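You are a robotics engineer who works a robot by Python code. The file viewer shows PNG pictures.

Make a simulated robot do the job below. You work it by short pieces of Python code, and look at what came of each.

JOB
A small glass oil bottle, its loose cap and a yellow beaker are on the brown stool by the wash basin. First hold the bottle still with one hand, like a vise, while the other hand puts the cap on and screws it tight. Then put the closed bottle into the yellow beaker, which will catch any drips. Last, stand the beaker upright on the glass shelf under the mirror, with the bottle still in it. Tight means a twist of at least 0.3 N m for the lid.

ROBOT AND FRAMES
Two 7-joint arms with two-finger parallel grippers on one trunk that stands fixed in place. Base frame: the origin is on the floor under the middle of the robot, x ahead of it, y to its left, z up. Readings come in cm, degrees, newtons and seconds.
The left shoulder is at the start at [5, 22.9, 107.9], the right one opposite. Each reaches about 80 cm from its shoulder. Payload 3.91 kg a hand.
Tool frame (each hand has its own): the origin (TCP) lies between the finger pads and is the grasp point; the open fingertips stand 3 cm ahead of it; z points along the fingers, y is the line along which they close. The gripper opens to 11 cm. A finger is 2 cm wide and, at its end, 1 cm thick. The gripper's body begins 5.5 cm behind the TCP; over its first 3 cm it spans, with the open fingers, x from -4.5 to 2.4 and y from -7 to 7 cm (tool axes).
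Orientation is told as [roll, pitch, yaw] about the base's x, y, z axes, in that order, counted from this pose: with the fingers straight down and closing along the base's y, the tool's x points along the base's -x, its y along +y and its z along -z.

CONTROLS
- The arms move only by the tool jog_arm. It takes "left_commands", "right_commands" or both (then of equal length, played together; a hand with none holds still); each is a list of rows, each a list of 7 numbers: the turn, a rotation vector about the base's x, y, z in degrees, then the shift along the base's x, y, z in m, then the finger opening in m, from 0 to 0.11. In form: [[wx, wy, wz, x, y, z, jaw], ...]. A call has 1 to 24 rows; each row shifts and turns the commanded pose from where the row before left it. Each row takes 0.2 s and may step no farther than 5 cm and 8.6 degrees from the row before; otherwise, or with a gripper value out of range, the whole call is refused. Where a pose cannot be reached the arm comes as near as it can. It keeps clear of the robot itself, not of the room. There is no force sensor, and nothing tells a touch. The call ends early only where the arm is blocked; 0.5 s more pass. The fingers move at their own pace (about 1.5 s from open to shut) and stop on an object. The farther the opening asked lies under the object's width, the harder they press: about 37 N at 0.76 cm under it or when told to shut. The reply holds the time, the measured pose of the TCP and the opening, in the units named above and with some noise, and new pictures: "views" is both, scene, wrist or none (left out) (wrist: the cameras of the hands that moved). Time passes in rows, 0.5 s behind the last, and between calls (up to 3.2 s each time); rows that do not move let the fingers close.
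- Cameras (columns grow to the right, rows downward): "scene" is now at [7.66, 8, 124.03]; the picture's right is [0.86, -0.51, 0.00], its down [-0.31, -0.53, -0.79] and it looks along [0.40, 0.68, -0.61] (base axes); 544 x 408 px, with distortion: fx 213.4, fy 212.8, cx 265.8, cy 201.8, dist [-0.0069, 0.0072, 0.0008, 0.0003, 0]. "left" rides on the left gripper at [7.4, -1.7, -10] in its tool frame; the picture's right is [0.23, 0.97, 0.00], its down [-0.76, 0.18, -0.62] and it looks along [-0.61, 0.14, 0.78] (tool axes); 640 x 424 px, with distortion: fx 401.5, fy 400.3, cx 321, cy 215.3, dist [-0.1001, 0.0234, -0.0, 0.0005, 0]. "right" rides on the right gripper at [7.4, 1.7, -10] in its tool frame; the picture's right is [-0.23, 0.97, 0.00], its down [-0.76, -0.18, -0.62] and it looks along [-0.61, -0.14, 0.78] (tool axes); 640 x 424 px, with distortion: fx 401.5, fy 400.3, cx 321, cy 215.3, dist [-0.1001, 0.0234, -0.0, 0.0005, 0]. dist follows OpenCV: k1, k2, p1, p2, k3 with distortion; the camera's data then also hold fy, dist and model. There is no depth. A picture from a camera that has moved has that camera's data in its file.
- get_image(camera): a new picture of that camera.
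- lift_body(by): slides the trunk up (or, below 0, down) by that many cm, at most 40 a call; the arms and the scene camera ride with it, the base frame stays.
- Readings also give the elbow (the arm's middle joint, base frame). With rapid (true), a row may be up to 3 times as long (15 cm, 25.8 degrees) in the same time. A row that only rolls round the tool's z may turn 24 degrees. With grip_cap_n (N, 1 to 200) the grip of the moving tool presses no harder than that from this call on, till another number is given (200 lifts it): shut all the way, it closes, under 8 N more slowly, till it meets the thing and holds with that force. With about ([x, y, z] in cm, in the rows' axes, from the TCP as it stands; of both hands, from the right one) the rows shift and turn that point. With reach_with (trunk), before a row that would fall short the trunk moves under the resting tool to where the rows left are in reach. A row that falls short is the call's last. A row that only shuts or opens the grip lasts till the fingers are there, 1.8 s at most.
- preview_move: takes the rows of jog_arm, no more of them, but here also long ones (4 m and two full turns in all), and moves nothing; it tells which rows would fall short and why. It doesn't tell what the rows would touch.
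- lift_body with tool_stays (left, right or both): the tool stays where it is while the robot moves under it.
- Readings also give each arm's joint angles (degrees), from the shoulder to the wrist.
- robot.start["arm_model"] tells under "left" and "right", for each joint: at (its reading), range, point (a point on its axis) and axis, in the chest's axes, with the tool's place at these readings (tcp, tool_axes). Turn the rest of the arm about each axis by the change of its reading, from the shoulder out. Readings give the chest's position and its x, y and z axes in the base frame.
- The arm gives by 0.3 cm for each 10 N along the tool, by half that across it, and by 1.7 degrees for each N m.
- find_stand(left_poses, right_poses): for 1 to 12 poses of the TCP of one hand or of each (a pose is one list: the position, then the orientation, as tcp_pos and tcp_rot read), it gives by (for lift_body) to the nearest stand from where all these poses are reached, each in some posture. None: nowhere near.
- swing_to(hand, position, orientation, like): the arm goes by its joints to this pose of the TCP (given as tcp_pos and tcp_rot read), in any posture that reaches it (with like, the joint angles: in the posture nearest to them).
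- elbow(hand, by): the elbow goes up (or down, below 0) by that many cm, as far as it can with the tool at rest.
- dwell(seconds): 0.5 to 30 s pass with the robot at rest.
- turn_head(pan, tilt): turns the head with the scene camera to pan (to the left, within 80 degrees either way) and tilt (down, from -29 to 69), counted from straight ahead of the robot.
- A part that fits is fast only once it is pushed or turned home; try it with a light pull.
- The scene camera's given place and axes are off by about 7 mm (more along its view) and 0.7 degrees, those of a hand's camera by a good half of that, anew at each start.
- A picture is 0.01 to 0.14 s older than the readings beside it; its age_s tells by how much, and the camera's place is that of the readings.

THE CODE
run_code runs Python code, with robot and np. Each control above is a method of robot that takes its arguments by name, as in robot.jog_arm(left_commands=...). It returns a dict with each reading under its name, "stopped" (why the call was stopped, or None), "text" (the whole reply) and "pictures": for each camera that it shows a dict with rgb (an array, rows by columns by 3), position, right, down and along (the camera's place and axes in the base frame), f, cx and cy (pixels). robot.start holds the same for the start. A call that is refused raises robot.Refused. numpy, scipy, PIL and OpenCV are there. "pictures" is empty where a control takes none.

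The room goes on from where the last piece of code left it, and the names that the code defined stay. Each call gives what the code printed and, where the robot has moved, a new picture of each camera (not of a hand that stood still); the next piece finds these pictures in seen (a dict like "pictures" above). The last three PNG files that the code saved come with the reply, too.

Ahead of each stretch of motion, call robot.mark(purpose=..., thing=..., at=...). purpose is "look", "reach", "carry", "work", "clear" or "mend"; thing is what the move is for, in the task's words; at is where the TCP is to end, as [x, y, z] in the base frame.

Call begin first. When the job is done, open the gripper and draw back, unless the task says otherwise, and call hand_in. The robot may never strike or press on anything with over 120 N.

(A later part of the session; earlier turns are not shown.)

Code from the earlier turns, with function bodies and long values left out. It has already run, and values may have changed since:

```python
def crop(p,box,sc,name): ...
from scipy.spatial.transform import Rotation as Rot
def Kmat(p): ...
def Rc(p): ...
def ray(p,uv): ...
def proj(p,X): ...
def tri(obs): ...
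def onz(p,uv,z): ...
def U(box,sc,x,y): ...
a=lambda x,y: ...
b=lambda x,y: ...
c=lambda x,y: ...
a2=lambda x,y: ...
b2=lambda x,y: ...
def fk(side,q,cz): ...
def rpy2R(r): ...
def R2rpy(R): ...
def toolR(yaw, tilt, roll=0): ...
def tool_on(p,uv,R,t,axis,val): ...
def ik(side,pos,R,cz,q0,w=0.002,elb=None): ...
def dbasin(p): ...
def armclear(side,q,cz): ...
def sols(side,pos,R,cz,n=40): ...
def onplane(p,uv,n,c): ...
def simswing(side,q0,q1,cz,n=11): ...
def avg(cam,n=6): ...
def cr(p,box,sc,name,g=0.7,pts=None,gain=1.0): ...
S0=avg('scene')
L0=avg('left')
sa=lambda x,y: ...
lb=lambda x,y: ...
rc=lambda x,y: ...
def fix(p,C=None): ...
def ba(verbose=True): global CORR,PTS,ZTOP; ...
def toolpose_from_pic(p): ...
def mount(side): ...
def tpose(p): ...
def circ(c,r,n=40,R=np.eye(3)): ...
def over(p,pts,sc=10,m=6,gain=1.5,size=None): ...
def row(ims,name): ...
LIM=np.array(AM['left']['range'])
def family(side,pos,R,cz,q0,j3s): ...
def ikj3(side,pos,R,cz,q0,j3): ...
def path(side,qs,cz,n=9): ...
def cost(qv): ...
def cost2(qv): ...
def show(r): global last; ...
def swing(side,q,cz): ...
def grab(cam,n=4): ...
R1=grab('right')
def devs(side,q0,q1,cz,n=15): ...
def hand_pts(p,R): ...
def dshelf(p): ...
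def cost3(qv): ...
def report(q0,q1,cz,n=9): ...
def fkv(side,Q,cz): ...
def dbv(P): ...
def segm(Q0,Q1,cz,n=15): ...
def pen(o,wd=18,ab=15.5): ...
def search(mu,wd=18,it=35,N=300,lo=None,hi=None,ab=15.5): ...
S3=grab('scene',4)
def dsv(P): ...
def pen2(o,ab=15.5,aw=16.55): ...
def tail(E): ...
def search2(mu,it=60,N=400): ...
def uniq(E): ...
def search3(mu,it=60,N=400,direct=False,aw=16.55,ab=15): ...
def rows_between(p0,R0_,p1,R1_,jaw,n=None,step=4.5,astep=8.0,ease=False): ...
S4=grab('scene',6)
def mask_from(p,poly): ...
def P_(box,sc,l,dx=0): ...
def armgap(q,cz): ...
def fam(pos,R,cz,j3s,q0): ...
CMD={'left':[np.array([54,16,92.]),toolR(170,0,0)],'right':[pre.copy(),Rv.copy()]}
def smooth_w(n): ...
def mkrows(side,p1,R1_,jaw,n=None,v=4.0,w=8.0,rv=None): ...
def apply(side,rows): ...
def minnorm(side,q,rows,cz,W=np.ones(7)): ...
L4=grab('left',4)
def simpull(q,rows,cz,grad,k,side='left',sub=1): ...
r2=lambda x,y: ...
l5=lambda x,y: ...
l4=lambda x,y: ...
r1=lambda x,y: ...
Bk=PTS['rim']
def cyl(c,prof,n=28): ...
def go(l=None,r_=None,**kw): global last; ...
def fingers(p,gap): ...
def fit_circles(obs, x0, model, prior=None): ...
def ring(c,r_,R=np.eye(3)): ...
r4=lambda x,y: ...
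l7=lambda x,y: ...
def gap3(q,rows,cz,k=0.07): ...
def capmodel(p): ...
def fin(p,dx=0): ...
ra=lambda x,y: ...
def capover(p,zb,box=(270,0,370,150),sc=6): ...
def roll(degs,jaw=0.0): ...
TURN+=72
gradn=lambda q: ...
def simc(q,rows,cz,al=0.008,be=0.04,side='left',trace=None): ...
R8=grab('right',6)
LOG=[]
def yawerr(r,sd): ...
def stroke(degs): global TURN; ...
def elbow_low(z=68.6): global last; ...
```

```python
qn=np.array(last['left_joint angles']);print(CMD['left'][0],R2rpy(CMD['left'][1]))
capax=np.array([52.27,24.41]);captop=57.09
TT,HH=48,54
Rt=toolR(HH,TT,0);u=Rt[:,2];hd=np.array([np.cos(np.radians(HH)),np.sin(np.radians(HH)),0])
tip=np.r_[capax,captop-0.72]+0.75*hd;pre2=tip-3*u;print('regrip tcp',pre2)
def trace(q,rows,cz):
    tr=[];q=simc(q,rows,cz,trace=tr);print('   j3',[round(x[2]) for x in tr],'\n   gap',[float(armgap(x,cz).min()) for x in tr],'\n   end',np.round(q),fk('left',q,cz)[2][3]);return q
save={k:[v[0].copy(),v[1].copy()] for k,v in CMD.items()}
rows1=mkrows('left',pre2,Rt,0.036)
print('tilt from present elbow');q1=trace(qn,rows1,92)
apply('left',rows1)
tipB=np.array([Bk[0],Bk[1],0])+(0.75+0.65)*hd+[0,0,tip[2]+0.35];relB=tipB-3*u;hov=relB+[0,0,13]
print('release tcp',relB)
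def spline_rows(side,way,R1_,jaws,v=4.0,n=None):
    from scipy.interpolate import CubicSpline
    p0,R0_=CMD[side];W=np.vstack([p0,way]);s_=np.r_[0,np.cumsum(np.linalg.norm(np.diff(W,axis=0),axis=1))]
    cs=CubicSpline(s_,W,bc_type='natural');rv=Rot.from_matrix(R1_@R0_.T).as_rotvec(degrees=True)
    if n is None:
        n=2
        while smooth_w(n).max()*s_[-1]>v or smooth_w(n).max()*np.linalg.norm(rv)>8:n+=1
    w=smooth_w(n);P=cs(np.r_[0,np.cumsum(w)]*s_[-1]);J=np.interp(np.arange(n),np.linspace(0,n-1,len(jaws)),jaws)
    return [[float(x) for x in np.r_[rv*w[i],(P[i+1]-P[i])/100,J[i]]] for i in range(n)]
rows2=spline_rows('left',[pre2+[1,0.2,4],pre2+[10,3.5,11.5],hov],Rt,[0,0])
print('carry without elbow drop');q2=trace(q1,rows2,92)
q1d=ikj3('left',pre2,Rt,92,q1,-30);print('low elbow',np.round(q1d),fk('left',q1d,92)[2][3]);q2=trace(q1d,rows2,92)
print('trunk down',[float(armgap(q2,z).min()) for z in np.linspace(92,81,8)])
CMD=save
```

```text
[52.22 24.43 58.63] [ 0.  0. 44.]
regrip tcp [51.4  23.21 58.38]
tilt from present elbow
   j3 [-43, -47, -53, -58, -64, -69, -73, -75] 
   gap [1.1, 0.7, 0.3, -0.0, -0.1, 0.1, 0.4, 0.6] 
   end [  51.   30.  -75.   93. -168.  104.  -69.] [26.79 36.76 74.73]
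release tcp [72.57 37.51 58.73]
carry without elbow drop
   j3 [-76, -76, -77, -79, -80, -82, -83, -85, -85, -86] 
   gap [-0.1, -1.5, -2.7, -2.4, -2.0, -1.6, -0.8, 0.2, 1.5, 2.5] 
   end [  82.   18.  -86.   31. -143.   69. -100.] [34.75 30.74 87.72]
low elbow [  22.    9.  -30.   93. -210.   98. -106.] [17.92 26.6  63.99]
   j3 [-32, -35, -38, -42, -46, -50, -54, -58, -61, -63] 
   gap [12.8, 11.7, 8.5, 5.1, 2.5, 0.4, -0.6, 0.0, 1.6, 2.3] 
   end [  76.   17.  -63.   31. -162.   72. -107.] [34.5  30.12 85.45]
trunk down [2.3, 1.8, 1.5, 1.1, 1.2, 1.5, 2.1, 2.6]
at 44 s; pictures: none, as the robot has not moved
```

```python
def simc2(q,rows,cz,al=0.008,be=0.04,side='left',trace=None):
    q=np.array(q,float);p,R,_,_=fk(side,q,cz);lo,hi=LIM[:,0]+1,LIM[:,1]-1
    for x in rows:
        n_=int(np.ceil(max(np.linalg.norm(x[:3])/8,np.linalg.norm(x[3:6])*100/2,1)));x=np.array(x[:6])/n_
        k=al*np.linalg.norm(x[:3])+be*np.linalg.norm(x[3:6])*100
        for _ in range(n_):
            R=Rot.from_rotvec(x[:3],degrees=True).as_matrix()@R;p=p+100*x[3:6];W=np.ones(7)
            for it in range(5):
                pp,RR_,pts,ax=fk(side,q,cz);J=np.vstack([np.cross(ax,pp-pts).T,ax.T*30]);Jp=np.linalg.pinv(J*W)
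                e=np.r_[p-pp,Rot.from_matrix(R@RR_.T).as_rotvec()*30]
                q=q+W*np.degrees(Jp@e)+(k*(np.eye(7)-Jp@J)@gradn(q) if it==0 else 0)
                W[(q<lo)|(q>hi)]=0;q=np.clip(q,lo,hi)
        if trace is not None: trace.append(q.copy())
    return q
def trace(q,rows,cz,al=0.007):
    tr=[];q=simc2(q,rows,cz,al,trace=tr);print('   j3',[round(x[2]) for x in tr],'\n   gap',[float(armgap(x,cz).min()) for x in tr],'\n   end',np.round(q),fk('left',q,cz)[2][3],armgap(q,cz));return q
def hv(h): return np.array([np.cos(np.radians(h)),np.sin(np.radians(h)),0])
def tcp_at(ax_,top,h,t,off=0):
    R=toolR(h,t,0);return np.r_[ax_[:2],top-0.72]+(0.75+off)*hv(h)-3*R[:,2],R
save={k:[v[0].copy(),v[1].copy()] for k,v in CMD.items()}
qlow=ikj3('left',CMD['left'][0],CMD['left'][1],92,qn,-16)
for H1 in (85,100):
  for TT,HH in ((48,54),):
    CMD={k:[v[0].copy(),v[1].copy()] for k,v in save.items()}
    pre2,Rt1=tcp_at(capax,captop,H1,TT)
    rows1=mkrows('left',pre2,Rt1,0.036)
    print('H1',H1,'from present');q1=trace(qn,rows1,92);print(' from low');q1=trace(qlow,rows1,92);apply('left',rows1)
    relB,Rt2=tcp_at(Bk,captop+.35,HH,TT,.65);hov=relB+[0,0,13]
    rows2=spline_rows('left',[pre2+[2.5,0,4.5],pre2+[12,3,11.5],hov],Rt2,[0,0])
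    print(' carry');q2=trace(q1,rows2,92)
    for j3 in (q2[2],-110,-135):
        q3=ikj3('left',hov,Rt2,92,q2,j3);print(' trunk down',round(j3),np.round(q3),[float(armgap(q3,z).min()) for z in np.linspace(92,81,8)],armgap(q3,86))
CMD=save
```

```text
H1 85 from present
   j3 [-43, -46, -50, -55, -59, -63, -67, -70, -76, -81] 
   gap [1.1, 0.9, 0.7, 0.6, 0.8, 1.1, 1.7, 2.5, 2.7, 2.6] 
   end [  60.   18.  -81.   70. -151.  114.  -47.] [31.27 30.69 77.35] [ 4.3  2.6  4.5 22.1]
 from low
   j3 [-18, -22, -27, -35, -42, -50, -57, -63, -68, -70] 
   gap [6.3, 7.3, 7.7, 6.5, 5.3, 4.4, 3.9, 4.0, 4.3, 4.6] 
   end [  54.   16.  -70.   67. -163.  114.  -55.] [29.9  29.64 74.69] [ 6.7  4.6  6.9 22. ]
 carry
   j3 [-72, -75, -79, -83, -86, -88, -90, -91, -92, -91] 
   gap [3.8, 2.3, 1.6, 2.2, 2.6, 2.9, 2.9, 3.0, 3.3, 3.9] 
   end [  82.   14.  -91.   22. -136.   63. -104.] [35.26 28.64 87.93] [ 5.4  4.   3.9 11. ]
 trunk down -91 [  83.   18.  -91.   31. -138.   68. -100.] [2.6, 1.9, 1.4, 1.1, 1.0, 1.1, 1.3, 1.6] [ 1.8  1.3  1.  10.6]
 trunk down -110 [  88.   18. -110.   31. -122.   64.  -97.] [3.6, 2.6, 1.8, 1.2, 1.0, 1.2, 1.4, 1.8] [ 2.3  1.   1.3 10.6]
 trunk down -135 [  94.   14. -135.   31. -100.   58.  -94.] [5.9, 4.7, 3.6, 2.7, 1.9, 1.5, 1.4, 1.7] [ 4.2  2.   2.6 10.6]
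H1 100 from present
   j3 [-42, -46, -50, -54, -58, -61, -65, -68, -76, -83, -86] 
   gap [1.1, 0.9, 0.7, 0.7, 0.9, 1.3, 1.8, 2.7, 2.9, 3.8, 4.4] 
   end [  66.   13.  -86.   55. -138.  114.  -37.] [33.01 27.69 79.44] [ 5.6  4.4  5.8 22.8]
 from low
   j3 [-18, -22, -27, -32, -39, -45, -51, -56, -60, -63, -87] 
   gap [6.3, 7.2, 7.6, 6.8, 5.9, 5.3, 5.1, 5.2, 6.0, 7.2, 4.3] 
   end [  66.   13.  -87.   55. -137.  114.  -38.] [33.05 27.78 79.56] [ 5.5  4.3  5.7 22.7]
 carry
   j3 [-88, -91, -95, -98, -100, -102, -103, -103, -103, -102] 
   gap [3.9, 3.6, 3.5, 4.1, 4.8, 5.0, 4.6, 3.8, 3.3, 3.1] 
   end [  86.   18. -102.   31. -129.   66.  -98.] [34.98 30.64 89.46] [ 5.2  3.1  3.8 10.9]
 trunk down -102 [  86.   18. -102.   31. -129.   66.  -98.] [3.1, 2.2, 1.5, 1.1, 1.1, 1.1, 1.4, 1.7] [ 2.   1.1  1.1 10.6]
 trunk down -110 [  88.   18. -110.   31. -122.   64.  -97.] [3.6, 2.6, 1.8, 1.2, 1.0, 1.2, 1.4, 1.8] [ 2.3  1.   1.3 10.6]
 trunk down -135 [  94.   14. -135.   31. -100.   58.  -94.] [5.9, 4.7, 3.6, 2.7, 1.9, 1.5, 1.4, 1.7] [ 4.2  2.   2.6 10.6]
at 44 s; pictures: none, as the robot has not moved
```

```python
save={k:[v[0].copy(),v[1].copy()] for k,v in CMD.items()}
TT,HH=49,58
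for H1 in (92,100):
    CMD={k:[v[0].copy(),v[1].copy()] for k,v in save.items()}
    pre2,Rt1=tcp_at(capax,captop,H1,TT)
    rows1=mkrows('left',pre2,Rt1,0.036)
    print(H1,len(rows1),robot.preview_move(left_commands=rows1)['text'])
    q1=trace(qlow,rows1,92);apply('left',rows1)
    for j3 in (-70,-85,-100): print('      ',np.round(ikj3('left',pre2,Rt1,92,q1,j3)))
    relB,Rt2=tcp_at(Bk,captop+.35,HH,TT,.65);hov=relB+[0,0,13.6]
    rows2=spline_rows('left',[pre2+[2.5,0,4.5],pre2+[12,3,12],hov],Rt2,[0,0])
    print(' carry');q2=trace(q1,rows2,92)
    print(' trunk down',[float(armgap(q2,z).min()) for z in np.linspace(92,78.3,10)],armgap(q2,85))
CMD=save
```

```text
92 11 every row is in reach
   j3 [-18, -22, -27, -33, -40, -46, -53, -58, -63, -67, -68] 
   gap [6.3, 7.2, 7.7, 6.8, 5.8, 4.9, 4.5, 4.5, 4.9, 5.7, 6.3] 
   end [  55.   11.  -68.   56. -163.  114.  -53.] [30.74 27.06 75.11] [ 8.3  6.3  8.5 23. ]
       [  56.   14.  -70.   62. -160.  118.  -50.]
       [  63.   15.  -85.   62. -144.  114.  -43.]
       [  71.   15. -100.   62. -129.  109.  -36.]
 carry
   j3 [-71, -75, -80, -84, -87, -89, -91, -92, -146, -146] 
   gap [5.3, 4.1, 3.6, 4.3, 5.1, 5.6, 5.9, 6.5, 26.6, 26.6] 
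   end [ -65.  -22. -146.    3.  -26. -114. -171.] [-21.37  10.24  81.53] [26.6 51.1 52.2 77.2]
 trunk down [26.6, 26.2, 25.8, 25.5, 25.2, 25.1, 25.0, 25.0, 25.0, 25.2] [25.1 51.  52.1 77.2]
100 11 every row is in reach
   j3 [-18, -22, -27, -33, -40, -46, -52, -57, -61, -64, -88] 
   gap [6.3, 7.2, 7.6, 6.8, 5.8, 5.2, 5.0, 5.3, 6.1, 7.4, 4.6] 
   end [  66.   12.  -88.   54. -136.  114.  -38.] [33.16 27.42 79.68] [ 5.7  4.6  5.9 23. ]
       [  58.   11.  -70.   54. -156.  119.  -46.]
       [  65.   12.  -85.   54. -140.  115.  -39.]
       [  72.   12. -100.   54. -124.  110.  -34.]
 carry
   j3 [-90, -92, -96, -99, -101, -102, -103, -104, -103, -103] 
   gap [4.3, 4.0, 3.9, 4.6, 5.5, 5.9, 5.5, 4.8, 4.4, 4.4] 
   end [  86.   14. -103.   24. -128.   67.  -97.] [35.45 28.43 89.3 ] [ 6.4  4.4  5.  12.1]
 trunk down [4.4, 3.7, 3.2, 2.9, 2.8, 2.8, 3.0, 3.3, 3.6, 4.0] [ 3.7  3.   2.8 11.7]
at 44 s; pictures: scene
```

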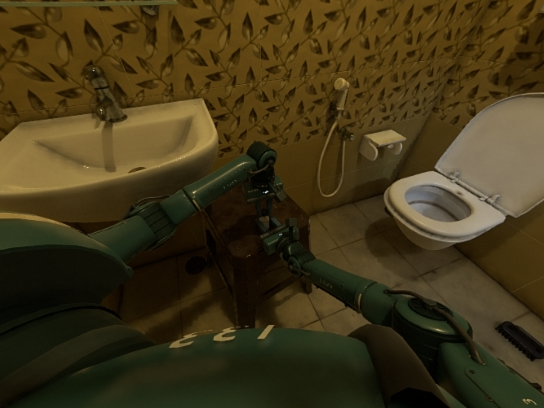

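```python
robot.mark(purpose='reach',thing='closed oil bottle (leaned grip on its cap, to reach the beaker)',at=[52.4,23.0,58.3])
elbow_low(68.1)
H1=96;pre2,Rt1=tcp_at(capax,captop,H1,TT)
Z=lambda j,n=1:[[0,0,0,0,0,0,j] for _ in range(n)]
rowsL=mkrows('left',pre2,Rt1,0.036)
pR=CMD['right'][0];uR=CMD['right'][1][:,2]
rowsR=spline_rows('right',[pR-4*uR,pR-9*uR+[0,-1,0.5],np.array([41,-3,58.])],CMD['right'][1],[0.055,0.055],v=3.6)
print(len(rowsL),len(rowsR),np.round(np.array(rowsR)[:,3:6]*100,1))
l=Z(0.036,2)+Z(0.036,4)+rowsL
r_=Z(0.0,1)+Z(0.055,1)+rowsR;r_=r_+Z(0.055,len(l)-len(r_))
pv=robot.preview_move(left_commands=l,right_commands=r_)['text'];print(len(l),pv)
q1=trace(last['left_joint angles'],rowsL,92)
if pv=='every row is in reach': r=go(l,r_)
```

```text
elbow [35.7, 14.6, -15.4, 79.8, -157.5, 110.9, -122.3] [52.24, 24.33, 58.72] None
11 10 [[-0.8 -1.1  0.2]
 [-1.5 -2.2  0.4]
 [-1.7 -2.9  0.7]
 [-1.4 -3.   0.7]
 [-1.2 -3.1  0.7]
 [-1.1 -3.2  0.6]
 [-0.9 -3.2  0.6]
 [-0.8 -3.3  0.6]
 [-0.6 -2.6  0.5]
 [-0.3 -1.3  0.2]]
17 every row is in reach
   j3 [-17, -21, -26, -33, -39, -46, -52, -57, -62, -65, -87] 
   gap [6.2, 7.2, 7.8, 6.8, 5.8, 5.0, 4.7, 4.8, 5.4, 6.4, 3.8] 
   end [  65.   14.  -87.   59. -139.  114.  -39.] [32.84 28.41 79.37] [ 5.1  3.8  5.3 22.9]
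t 49.4 stopped None [("left joints allow a turn about the tool's z of", [140.0, -210.0]), ("right joints allow a turn about the tool's z of", [210.0, -130.0])]
   left [52.38, 22.91, 58.38] [-0.1, -48.6, 96.2] gap 3.62 err [-0.05  0.01  0.04] [-0.39 -0.11  0.12] q [63.5, 13.8, -83.3, 58.8, -143.1, 115.5, -41.5]
   right [40.97, -3.03, 57.89] [1.4, 81.9, -122.7] gap 5.51 err [-0.03 -0.03 -0.11] [-0.19 -0.11 -0.09] q [46.0, 44.6, -98.8, 104.6, -89.1, -25.1, -40.3]
   chest [-0.02, -0.07, 91.81] elbowL [32.43, 28.2, 78.35] basin gap [ 5.5  4.1  5.7 22.8]
at 49 s; pictures: scene, right, left
```

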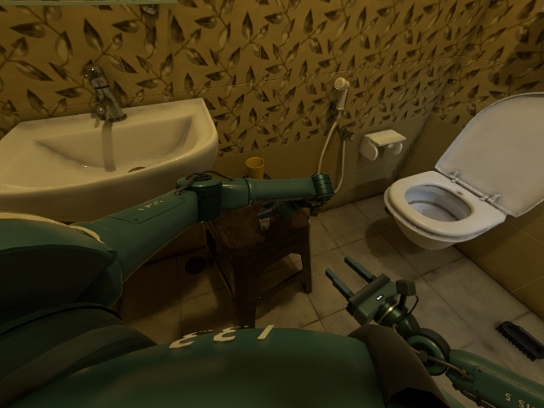

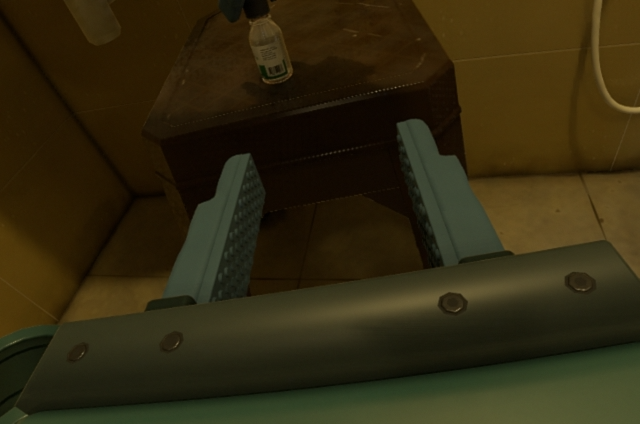

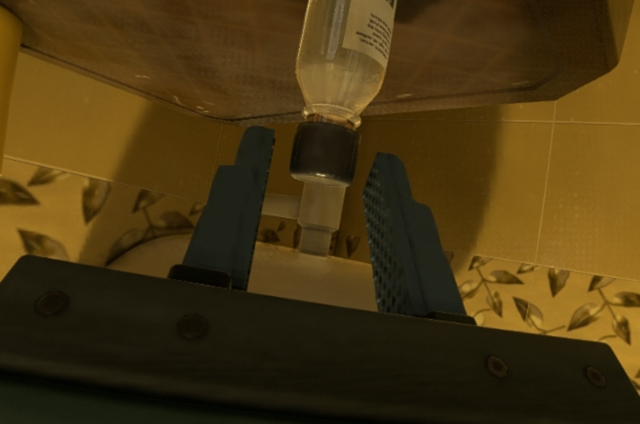

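```python
L11=grab('left',6);Rl_,tl_=tpose(L11);print(tl_,CMD['left'][0])
ax_=capax+(tl_-np.array(last['left_tcp_pos']))[:2]*0
pts=np.vstack([cyl(capax,[(captop,1.1),(captop-1.7,1.15),(54.6,1.08),(53.4,1.6)],36),fingers(L11,3.62)])
cr(L11,(230,20,420,260),4,'a.png',gain=2.5,pts=proj(fix(L11),pts))
```

```text
[52.47 22.97 58.61] [52.43 22.9  58.34]
at 49 s; pictures: a.png
```

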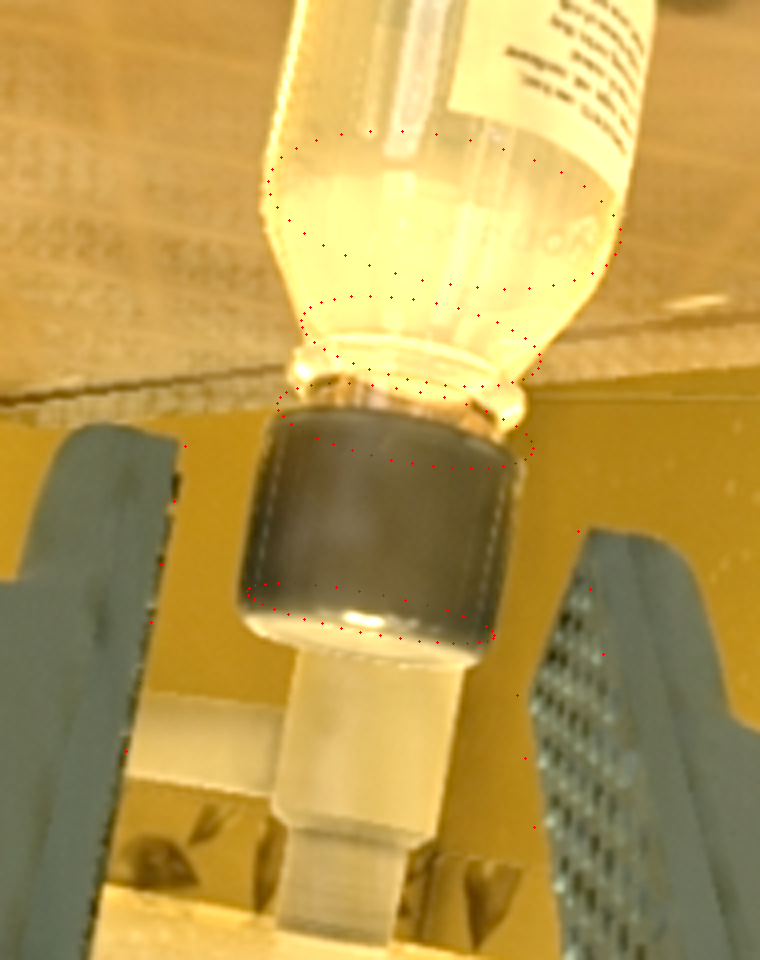

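```python
r=go(Z(0.0,1))
relB,Rt2=tcp_at(Bk,captop+.35,HH,TT,.6);hov=relB+[0,0,13.6]
rows2=spline_rows('left',[pre2+[0.8,0,3.5],pre2+[5,1,8.5],pre2+[12,5,12.5],hov],Rt2,[0,0],v=3.2)
p,R=CMD['left'];ds=[]
for x in rows2:
    R=Rot.from_rotvec(x[:3],degrees=True).as_matrix()@R;p=p+100*np.array(x[3:6]);ds.append(np.linalg.norm(p-19*R[:,2]-[5,22.9,92]));print(p,round(ds[-1],1))
pv=robot.preview_move(left_commands=rows2)['text'];print(pv);q2=trace(last['left_joint angles'],rows2,92)
```

```text
t 49.9 stopped None [("left joints allow a turn about the tool's z of", [140.0, -210.0])]
   left [52.48, 22.97, 58.4] [-0.1, -48.6, 96.2] gap 2.22 err [0.05 0.07 0.06] [-0.39 -0.11  0.12] q [63.4, 13.7, -83.2, 58.6, -143.2, 115.4, -41.5]
   right [40.98, -3.04, 57.89] [1.5, 81.9, -122.7] gap 5.51 err [-0.02 -0.04 -0.11] [-0.2  -0.12 -0.19] q [46.0, 44.6, -98.8, 104.6, -89.1, -25.1, -40.2]
   chest [-0.02, -0.07, 91.82] elbowL [32.53, 28.24, 78.45] basin gap [ 5.5  4.1  5.7 22.9]
[52.62 22.88 59.56] 54.6
[53.26 22.91 61.91] 53.7
[54.87 23.19 64.46] 53.5
[57.1  23.79 66.58] 54.0
[59.52 24.76 68.33] 54.8
[61.93 26.09 69.73] 55.6
[64.25 27.76 70.77] 56.5
[66.41 29.74 71.47] 57.4
[68.42 31.98 71.9 ] 58.2
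[70.34 34.39 72.13] 59.2
[71.83 36.39 72.24] 60.0
[72.57 37.4  72.29] 60.5
every row is in reach
   j3 [-90, -93, -96, -98, -100, -102, -103, -104, -104, -104, -104, -103] 
   gap [3.3, 2.7, 2.3, 2.5, 3.0, 3.6, 4.0, 4.1, 4.1, 4.0, 4.2, 4.5] 
   end [  86.   14. -103.   24. -128.   67.  -98.] [35.48 28.33 89.38] [ 6.5  4.5  5.1 12.1]
at 50 s; pictures: scene, left
```

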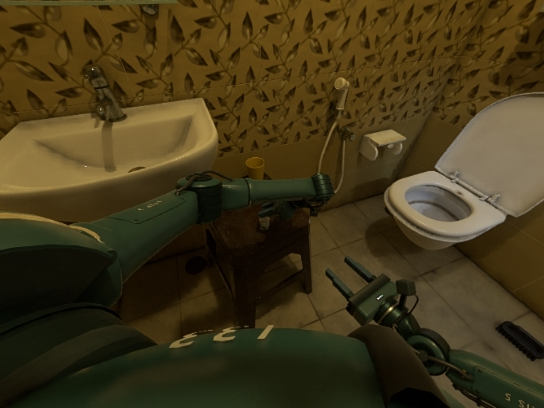

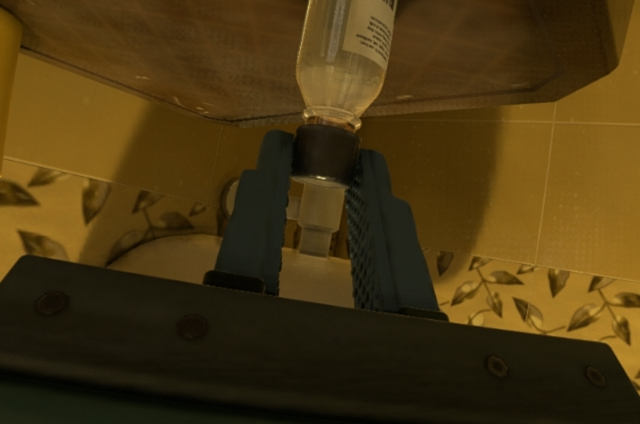

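```python
L12=grab('left',4)
robot.mark(purpose='carry',thing='closed oil bottle (into the yellow beaker)',at=[float(x) for x in relB])
r=go(rows2)
L13=grab('left',5);S6=grab('scene',6)
Rl_,tl_=tpose(L13);print(tl_)
row([cr(L12,(230,0,420,240),3,None,gain=2.5),cr(L13,(230,0,420,240),3,None,gain=2.5)],'a.png')
cr(S6,(200,90,330,230),7,'b.png',gain=2.2,pts=proj(fix(S6),cyl(Bk,[(Bk[2],3.7)])))
```

```text
t 52.7 stopped None [("left joints allow a turn about the tool's z of", [70.0, -270.0])]
   left [72.69, 37.44, 72.29] [0.4, -48.9, 58.0] gap 2.26 err [0.12 0.04 0.  ] [0.05 0.28 0.3 ] q [85.6, 13.0, -103.3, 22.4, -127.6, 67.0, -98.2]
   right [40.98, -3.03, 57.89] [1.4, 81.9, -122.7] gap 5.51 err [-0.02 -0.03 -0.11] [-0.19 -0.11 -0.09] q [46.5, 44.4, -99.6, 104.3, -89.2, -25.6, -39.9]
   chest [0.03, -0.11, 92.09] elbowL [35.86, 28.26, 89.38] basin gap [ 6.7  4.8  5.3 12.1]
[72.68 37.43 72.33]
at 53 s; pictures: scene, left, a.png, b.png
```

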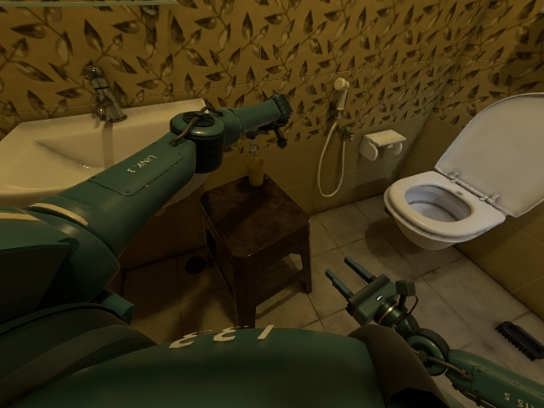

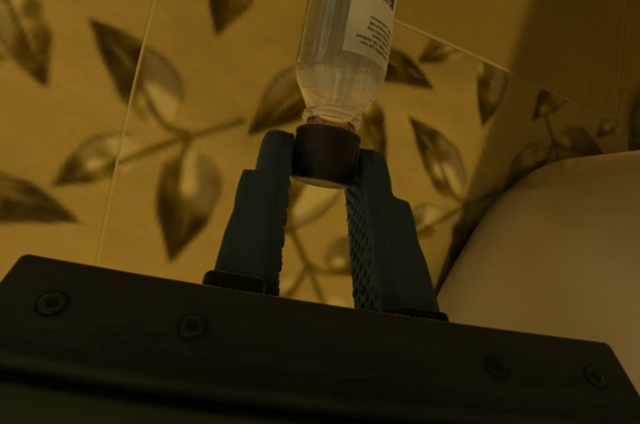

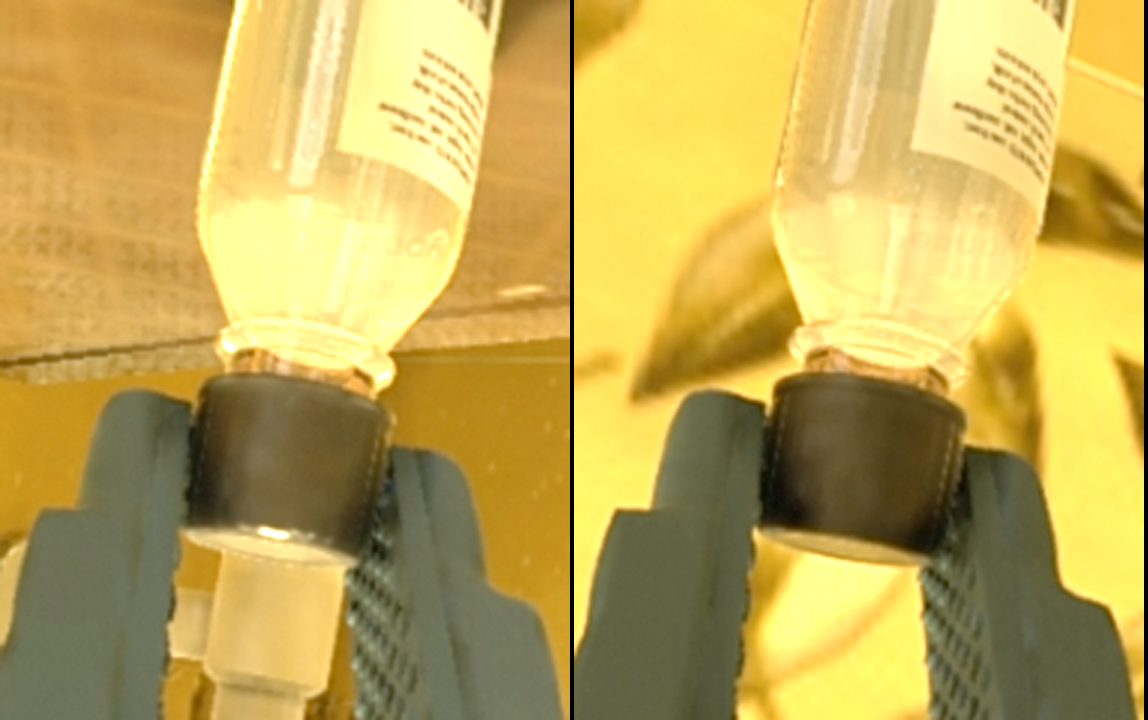

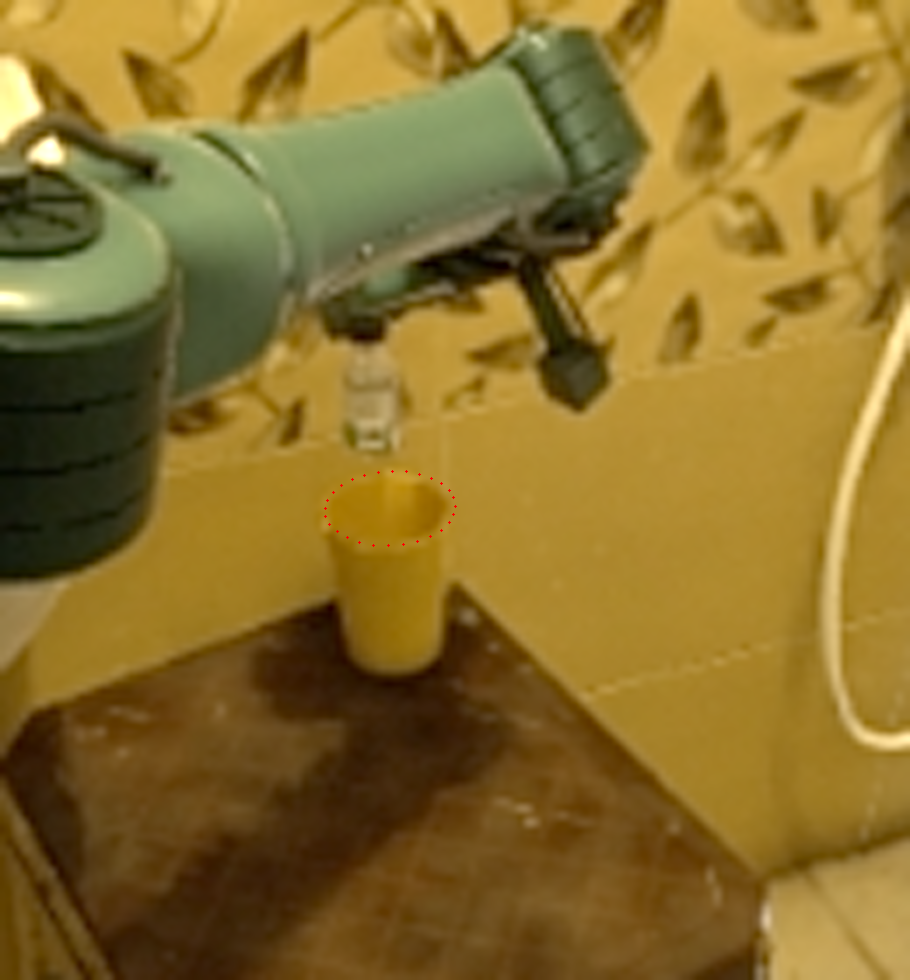

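```python
def body(by,**kw):
    global last
    r=robot.lift_body(by=by,**kw);last=r
    for sd in ('left','right'):
        if kw.get('tool_stays') not in (sd,'both'): CMD[sd][0]=CMD[sd][0]+[0,0,by]
        print('  ',sd,r[sd+'_tcp_pos'],r[sd+'_tcp_rot'],'gap',r[sd+'_finger_gap'],'err',np.array(r[sd+'_tcp_pos'])-CMD[sd][0],'q',r[sd+'_joint angles'])
    print('t',r['t'],r['stopped'],'chest',r['chest position'],r['trunk travel left (down, up)'],'basin gap',armgap(np.array(r['left_joint angles']),r['chest position'][2]))
    return r
print([float(armgap(np.array(last['left_joint angles']),z).min()) for z in np.linspace(92,78.3,10)])
r=body(-9.3)
L14=grab('left',5);print(tpose(L14)[1])
cr(L14,(140,0,520,260),3,'a.png',gain=2.0,pts=proj(fix(L14),cyl(Bk,[(Bk[2],3.75)],72)))
```

```text
[4.7, 4.0, 3.5, 3.3, 3.2, 3.2, 3.3, 3.6, 4.0, 4.3]
   left [72.57, 37.54, 63.12] [0.0, -49.0, 58.0] gap 2.26 err [0.   0.14 0.13] q [86.0, 14.1, -102.9, 24.6, -128.3, 67.4, -97.4]
   right [40.99, -2.99, 48.72] [1.7, 82.0, -122.4] gap 5.51 err [-0.01  0.01  0.02] q [46.9, 44.6, -99.9, 104.6, -88.8, -25.7, -40.1]
t 54.4 None chest [0.09, 0.09, 82.79] [-4.6, 45.7] basin gap [ 3.7  3.2  2.9 11.8]
[72.55 37.51 63.13]
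at 54 s; pictures: scene, right, left, a.png
```

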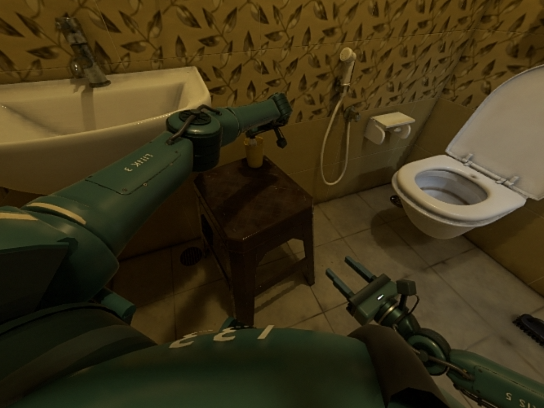

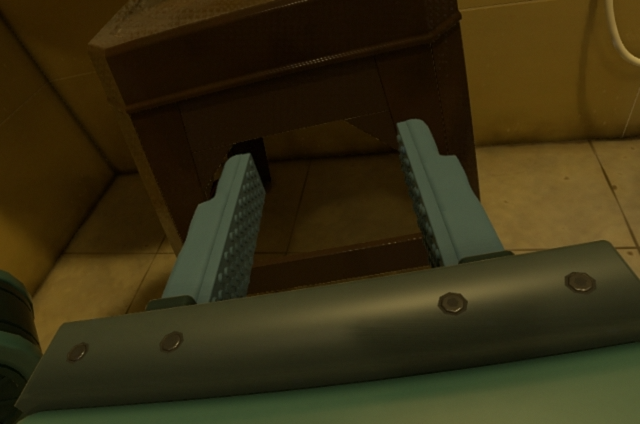

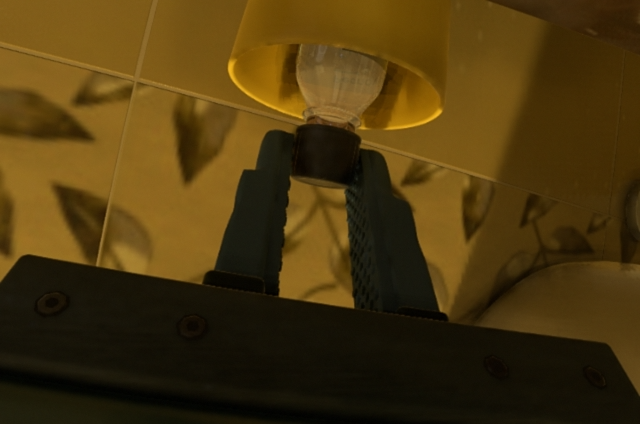

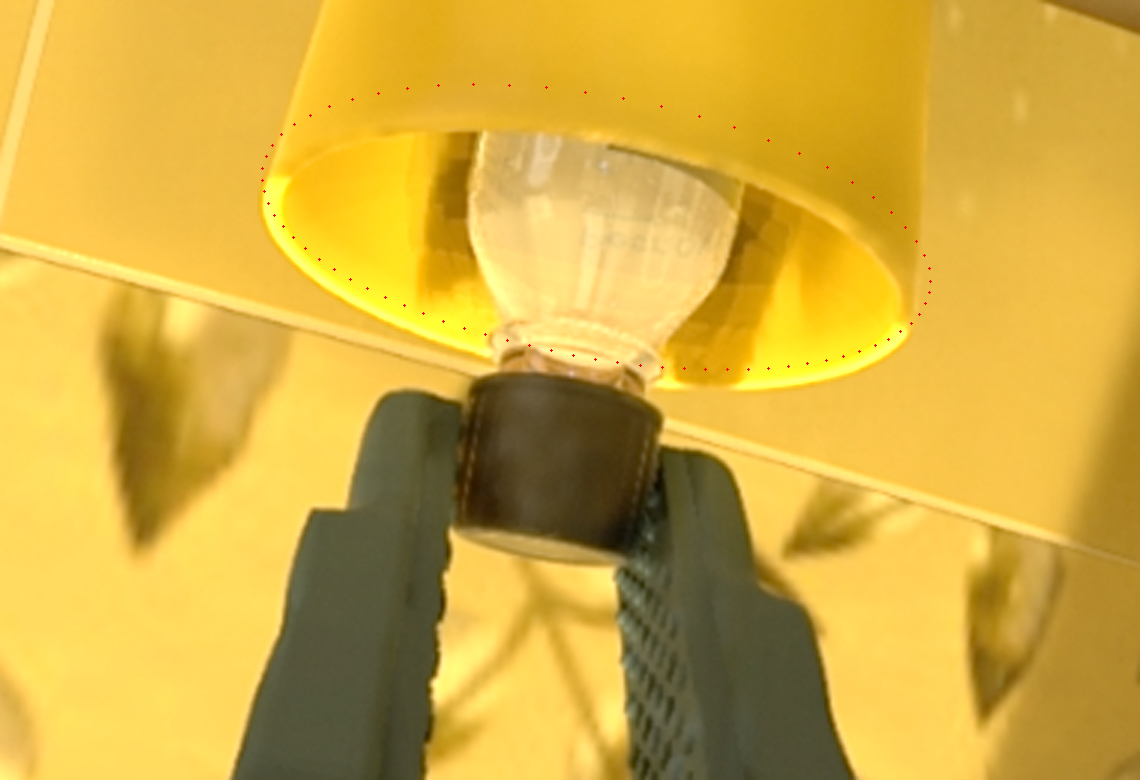

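```python
l14=lambda l:[np.array(U((140,0),3,x,y)) for x,y in l]
l4p=[np.array(l4(x,y)) for x,y in [(939,290),(960,210),(1040,118),(1150,76),(1250,108),(1285,200),(1245,315),(1150,398),(1065,418),(985,385)]]
r1p=[np.array(r1(x,y)) for x,y in [(636,160),(680,112),(790,86),(870,100),(895,135),(850,182),(740,208),(665,195)]]
obs=[(fix(L14),'out',l14([(300,265),(380,320),(470,352),(750,390),(850,372),(900,343),(263,200),(915,305)])),(fix(L14),'in',l14([(320,152),(400,132),(500,131),(620,141),(750,176),(850,232)]))]
mod=lambda x,k:ring(x[:3]-[0,0,{'out':.05,'in':0.03,'mid':0}[k]],x[3]+{'out':.1,'in':-.07,'mid':0}[k])
for r_ in (3.6,3.68):
    x,e=fit_circles(obs,np.r_[Bk,r_],mod,prior=lambda x:[(x[3]-r_)*1000]);print(x,np.round(e,1))
x,e=fit_circles(obs+[(fix(L4),'mid',l4p),(fix(R1),'mid',r1p)],np.r_[Bk,3.65],mod);print('joint',x,np.round(e,1))
x2,e=fit_circles([(fix(L4),'mid',l4p),(fix(R1),'mid',r1p)],np.r_[Bk,3.65],mod);print('old views',x2,np.round(e,1))
Rl_,tl_=tpose(L14)
# cap axis in the tool, from its outline
l13=lambda l:[np.array(U((230,0),3,x-574,y)) for x,y in l]
R13,t13=tpose(L13)
xc,e=fit_circles([(fix(L13),'b',l13([(782,378),(830,370),(900,381),(955,407)])),(fix(L13),'t',l13([(765,535),(820,556),(880,564),(922,561)]))],np.r_[t13[:2]+1.5*hv(58)[:2],t13[2]-1.3],lambda x,k:ring(x-[0,0,1.7 if k=='b' else 0],1.15 if k=='b' else 1.08),prior=lambda x:[100*(R13.T@(x-t13))[1],3*((x-t13)@hv(58)-1.5)])
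print('cap top rel tcp',xc-t13,(xc-t13)@hv(58),np.round(e,1))
```

```text
[73.08 38.18 58.98  3.6 ] [-0.3  1.7  1.3  1.4  0.5 -0.4 -1.3 -1.4  0.5  0.2 -0.7  0.9  1.6  0.5  0. ]
[73.2  38.45 58.88  3.68] [-0.4  1.7  1.3  1.3  0.4 -0.4 -1.2 -1.4  0.5  0.2 -0.7  0.9  1.6  0.4  0. ]
joint [73.02 38.11 59.    3.58] [ 0.2  2.1  1.6  1.5  0.4 -0.8 -0.6 -2.3  0.6  0.  -1.   0.5  1.  -0.2  1.   1.2  1.   1.1  0.9 -0.2 -0.8 -0.5 -0.5 -1.4  0.  -1.5 -1.5 -1.1  0.4  1.4  1.9
  1.5]
old views [73.06 38.18 58.77  3.61] [ 0.6  0.3 -0.1 -0.1  0.2 -0.1 -0.1  0.3  0.3 -1.1 -0.4 -0.2  0.   0.3  0.1 -0.2  0.1 -0.1]
cap top rel tcp [ 0.75  1.22 -1.22] 1.4328765802148458 [-0.6  0.7  0.7 -0.5 -0.5  1.3  0.7 -1.  -0.  -0.2]
at 54 s; pictures: none, as the robot has not moved
```

```python
r=go([[0,0,0,.0017,.0011,0,0.0]])
r=body(-4.05)
L15=grab('left',5);print(tpose(L15)[1])
BkL=np.array([73.07,38.17,58.95])
cr(L15,(140,0,520,300),3,'a.png',gain=2.0,pts=proj(fix(L15),cyl(BkL,[(BkL[2],3.6)],72)))
```

```text
t 54.9 stopped None [("left joints allow a turn about the tool's z of", [70.0, -270.0])]
   left [72.69, 37.52, 63.09] [0.0, -49.0, 58.1] gap 2.26 err [-0.05  0.01  0.1 ] [-0.   0.   0.1] q [85.8, 13.3, -102.8, 22.9, -128.1, 67.0, -98.2]
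   right [40.97, -3.12, 48.72] [1.4, 81.9, -122.7] gap 5.51 err [-0.03 -0.12  0.02] [-0.19 -0.11 -0.09] q [46.9, 44.6, -99.9, 104.5, -88.9, -25.7, -40.0]
   chest [0.09, 0.09, 82.79] elbowL [35.43, 27.96, 79.92] basin gap [ 4.1  3.6  3.2 11.8]
   left [72.76, 37.67, 58.98] [0.0, -49.0, 58.1] gap 2.26 err [0.02 0.16 0.04] q [85.6, 13.2, -102.3, 22.5, -128.5, 66.8, -98.3]
   right [41.01, -2.95, 44.77] [1.6, 82.0, -122.5] gap 5.51 err [0.01 0.05 0.12] q [46.7, 44.5, -99.8, 104.4, -89.0, -25.7, -40.0]
t 56.0 None chest [-0.06, -0.09, 78.69] [-0.6, 49.7] basin gap [ 5.3  4.6  4.1 12.2]
[72.75 37.74 58.99]
at 56 s; pictures: scene, right, left, a.png
```

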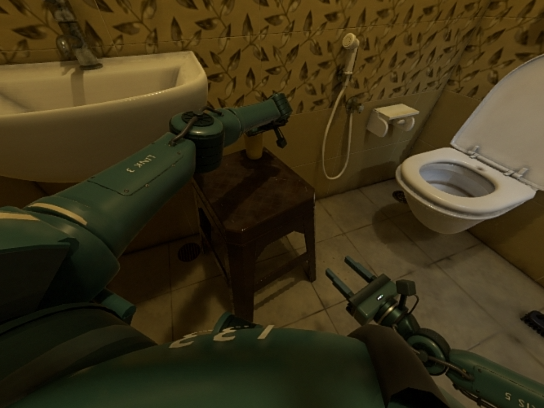

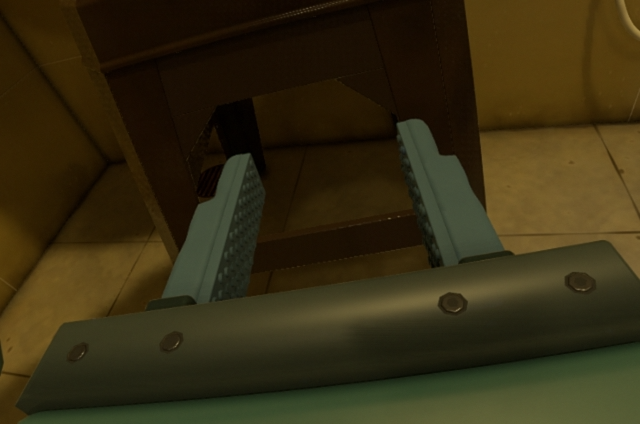

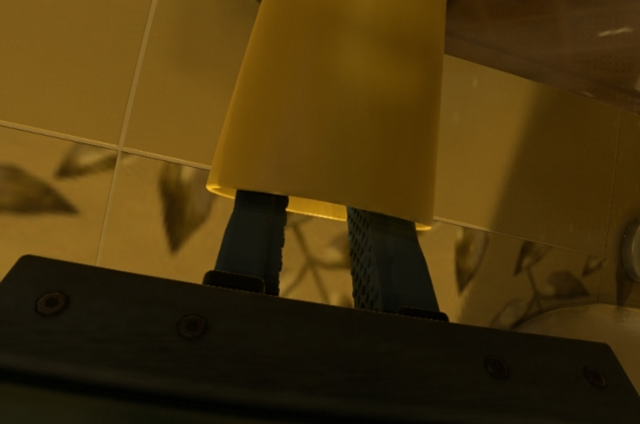

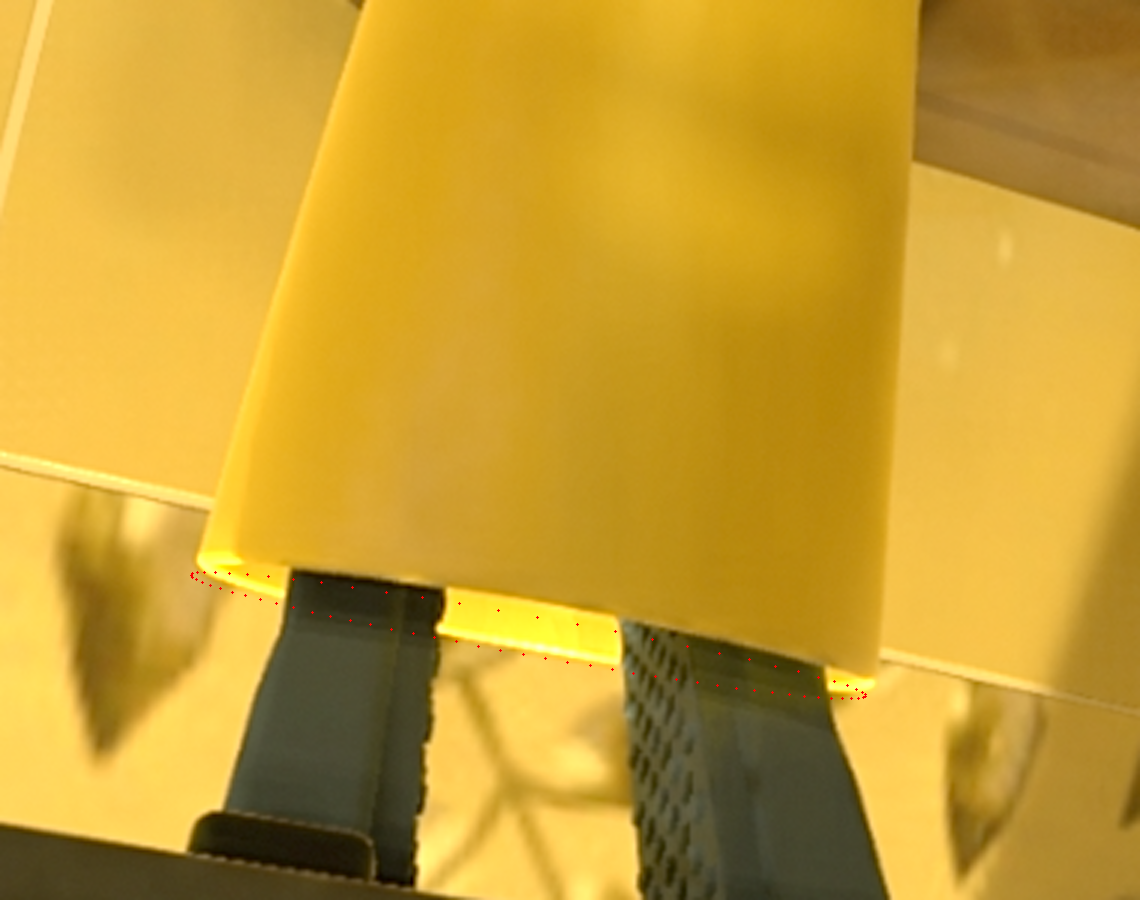

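```python
cr(S4,(420,165,480,215),14,'a.png',gain=1.6)
cr(S0,(315,90,365,125),16,'b.png',gain=1.6)
cr(L0,(560,260,640,345),10,'c.png',gain=1.1)
```

```text
at 56 s; pictures: a.png, b.png, c.png
```

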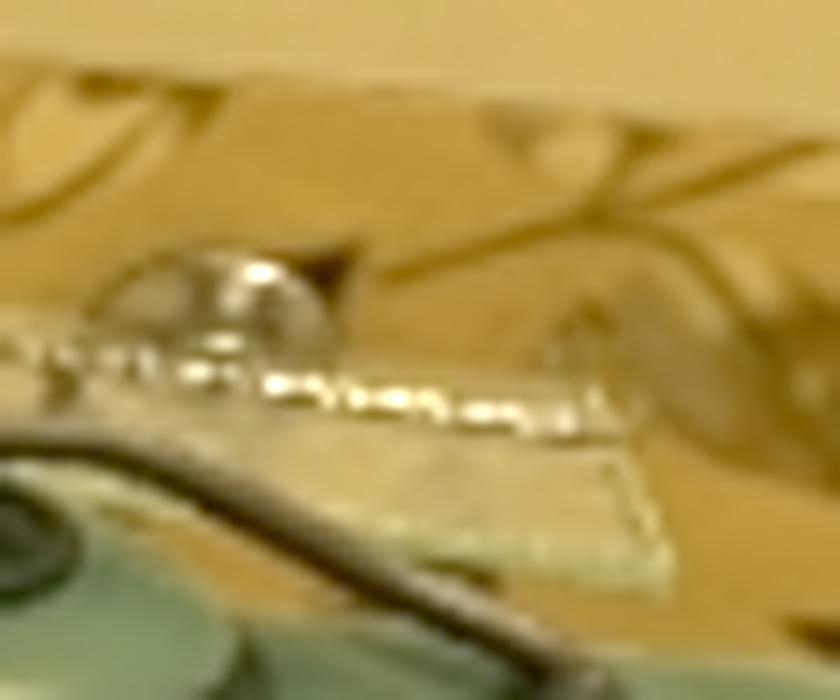

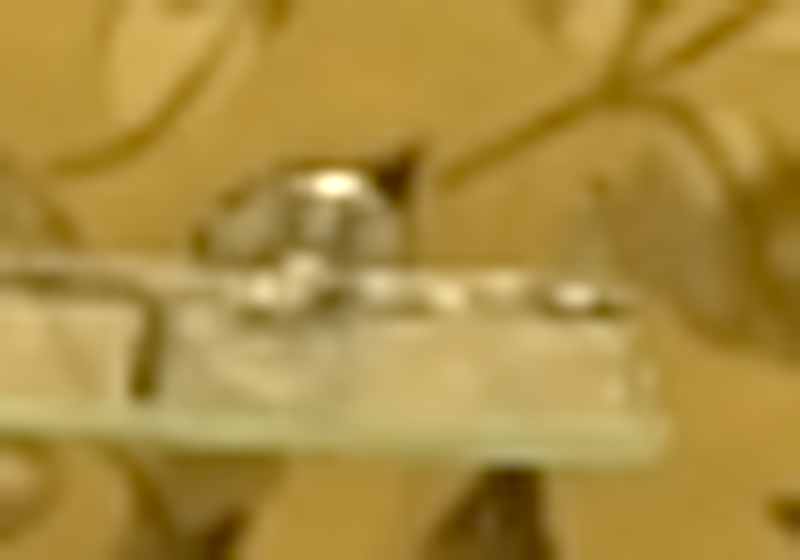

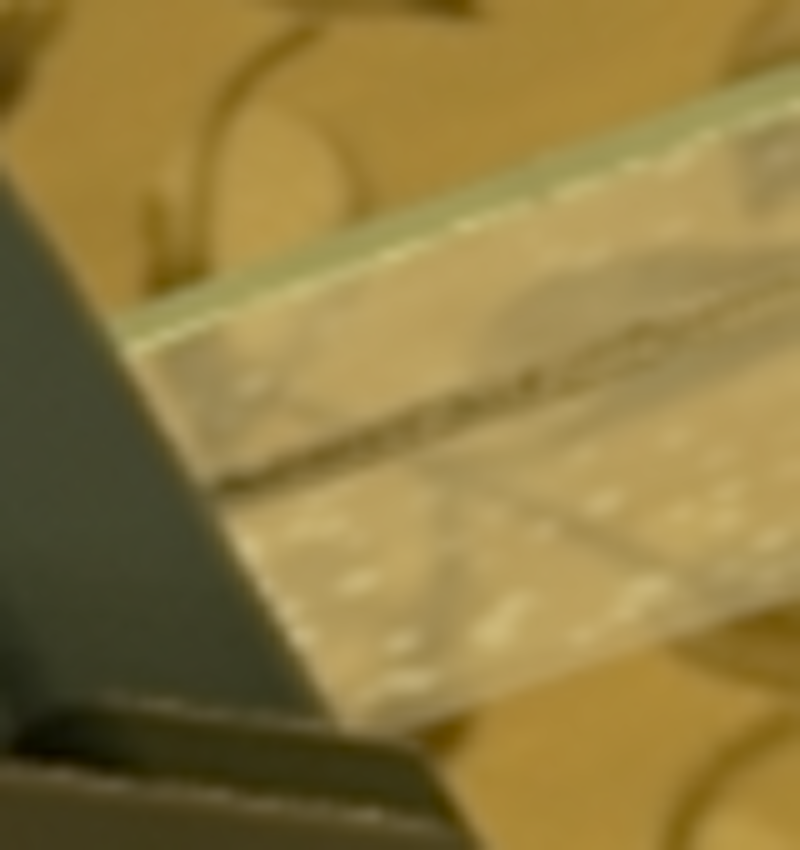

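```python
Xw,e=tri([(fix(L14),(135.5,80)),(fix(L15),(120,148.5)),(fix(R1),r1(993,14))]);print('tile cross',Xw,e)
nW=np.array([.7046,.7096,0]);tW=np.array([-.7096,.7046,0]);print('wall d',nW@Xw)
def line2(obs):
    # each ray -> a line in the (d,z) plane; intersect
    A_=[];b_=[]
    for p,uv in obs:
        o,d=ray(fix(p),uv);o2=np.array([nW@o,o[2]]);d2=np.array([nW@d,d[2]]);d2/=np.linalg.norm(d2);m=np.array([-d2[1],d2[0]]);A_.append(m);b_.append(m@o2)
    x=np.linalg.lstsq(np.array(A_),np.array(b_),rcond=None)[0];return x,np.array(A_)@x-np.array(b_)
l0=lambda x,y:U((560,260),10,x,y);s0=lambda x,y:U((315,90),16,x,y);s4=lambda x,y:U((420,165),14,x,y);s3=lambda x,y:U((270,140),5,x,y)
print('front top edge',line2([(L0,l0(135,352)),(L0,l0(795,103)),(S0,s0(640,420)),(S0,s0(20,400)),(S4,s4(640,560)),(S3,s3(520,255))]))
print('front bottom edge',line2([(L0,l0(115,322)),(L0,l0(795,65)),(S0,s0(640,468)),(S0,s0(20,440)),(S4,s4(640,600))]))
print('rail',line2([(L0,l0(225,483)),(L0,l0(790,292)),(S0,s0(570,300)),(S0,s0(20,275)),(S4,s4(560,425)),(S3,s3(560,216))]))
for uv in (l0(440,715),l0(795,595)): print('back edge on wall',onplane(fix(L0),uv,nW,nW@Xw))
cr(S6,(0,0,220,40),5,'a.png',gain=1.6)
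print(S6['position'])
```

```text
tile cross [86.3  40.81 57.02] [array([ 0.9, -2.4]), array([-1.3,  0.9]), array([-0.3, -0.6])]
wall d 89.76757139802753
front top edge (array([ 78.19, 106.1 ]), array([-0.05,  0.03, -0.17,  0.08, -0.2 ,  0.31]))
front bottom edge (array([ 78.64, 105.31]), array([-0.03,  0.04, -0.01,  0.13, -0.13]))
rail (array([ 78.41, 108.29]), array([ 0.07, -0.04,  0.12,  0.15, -0.16, -0.14]))
back edge on wall [ 49.8   77.05 106.02]
back edge on wall [ 46.3   80.53 106.02]
[ 10.82   3.7  106.99]
at 56 s; pictures: a.png
```

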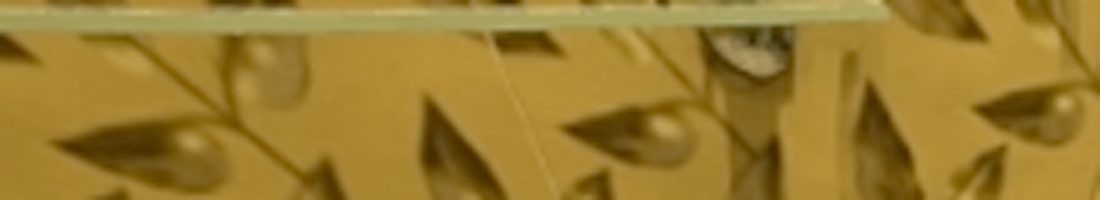

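```python
Rg=toolR(58,55,0);BkL=np.array([73.03,38.22,58.85]);pgB=np.r_[BkL[:2],56.05]-1.0*Rg[:,2]
up=[[0,0,0,0,0,0,0.027],[0,0,0,-.0008,-.0013,.018,0.027],[0,0,0,-.0018,-.0029,.022,0.027],[0,0,0,0,0,0,0.027],[0,0,0,0,0,0,0.104]]
print(robot.preview_move(left_commands=up)['text']);trace(last['left_joint angles'],up,78.7)
robot.mark(purpose='clear',thing='closed oil bottle (left in the beaker)',at=[72.5,37.1,62.9])
r=go(up)
L16=grab('left',5);print(tpose(L16)[1])
cr(L16,(140,0,520,260),3,'a.png',gain=2.0,pts=proj(fix(L16),cyl(BkL,[(BkL[2],3.6)],72)))
```

```text
every row is in reach
   j3 [-102, -102, -102, -102, -102] 
   gap [4.1, 3.3, 2.5, 2.5, 2.5] 
   end [  90.   16. -102.   30. -128.   72.  -98.] [35.31 29.7  78.31] [ 3.3  2.5  2.5 12. ]
t 58.5 stopped None [("left joints allow a turn about the tool's z of", [70.0, -280.0])]
   left [72.32, 37.02, 62.96] [0.0, -49.0, 58.0] gap 10.32 err [-0.16 -0.07  0.02] [-0.  0.  0.] q [90.1, 16.6, -102.3, 30.4, -128.2, 71.9, -97.8]
   right [41.01, -2.95, 44.72] [1.5, 81.9, -122.6] gap 5.51 err [0.01 0.05 0.07] [-0.2  -0.12 -0.09] q [46.7, 44.5, -99.8, 104.3, -89.1, -25.7, -39.9]
   chest [-0.06, -0.09, 78.68] elbowL [35.16, 29.89, 78.37] basin gap [ 3.1  2.4  2.4 11.9]
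[72.44 37.22 63.11]
at 58 s; pictures: scene, left, a.png
```

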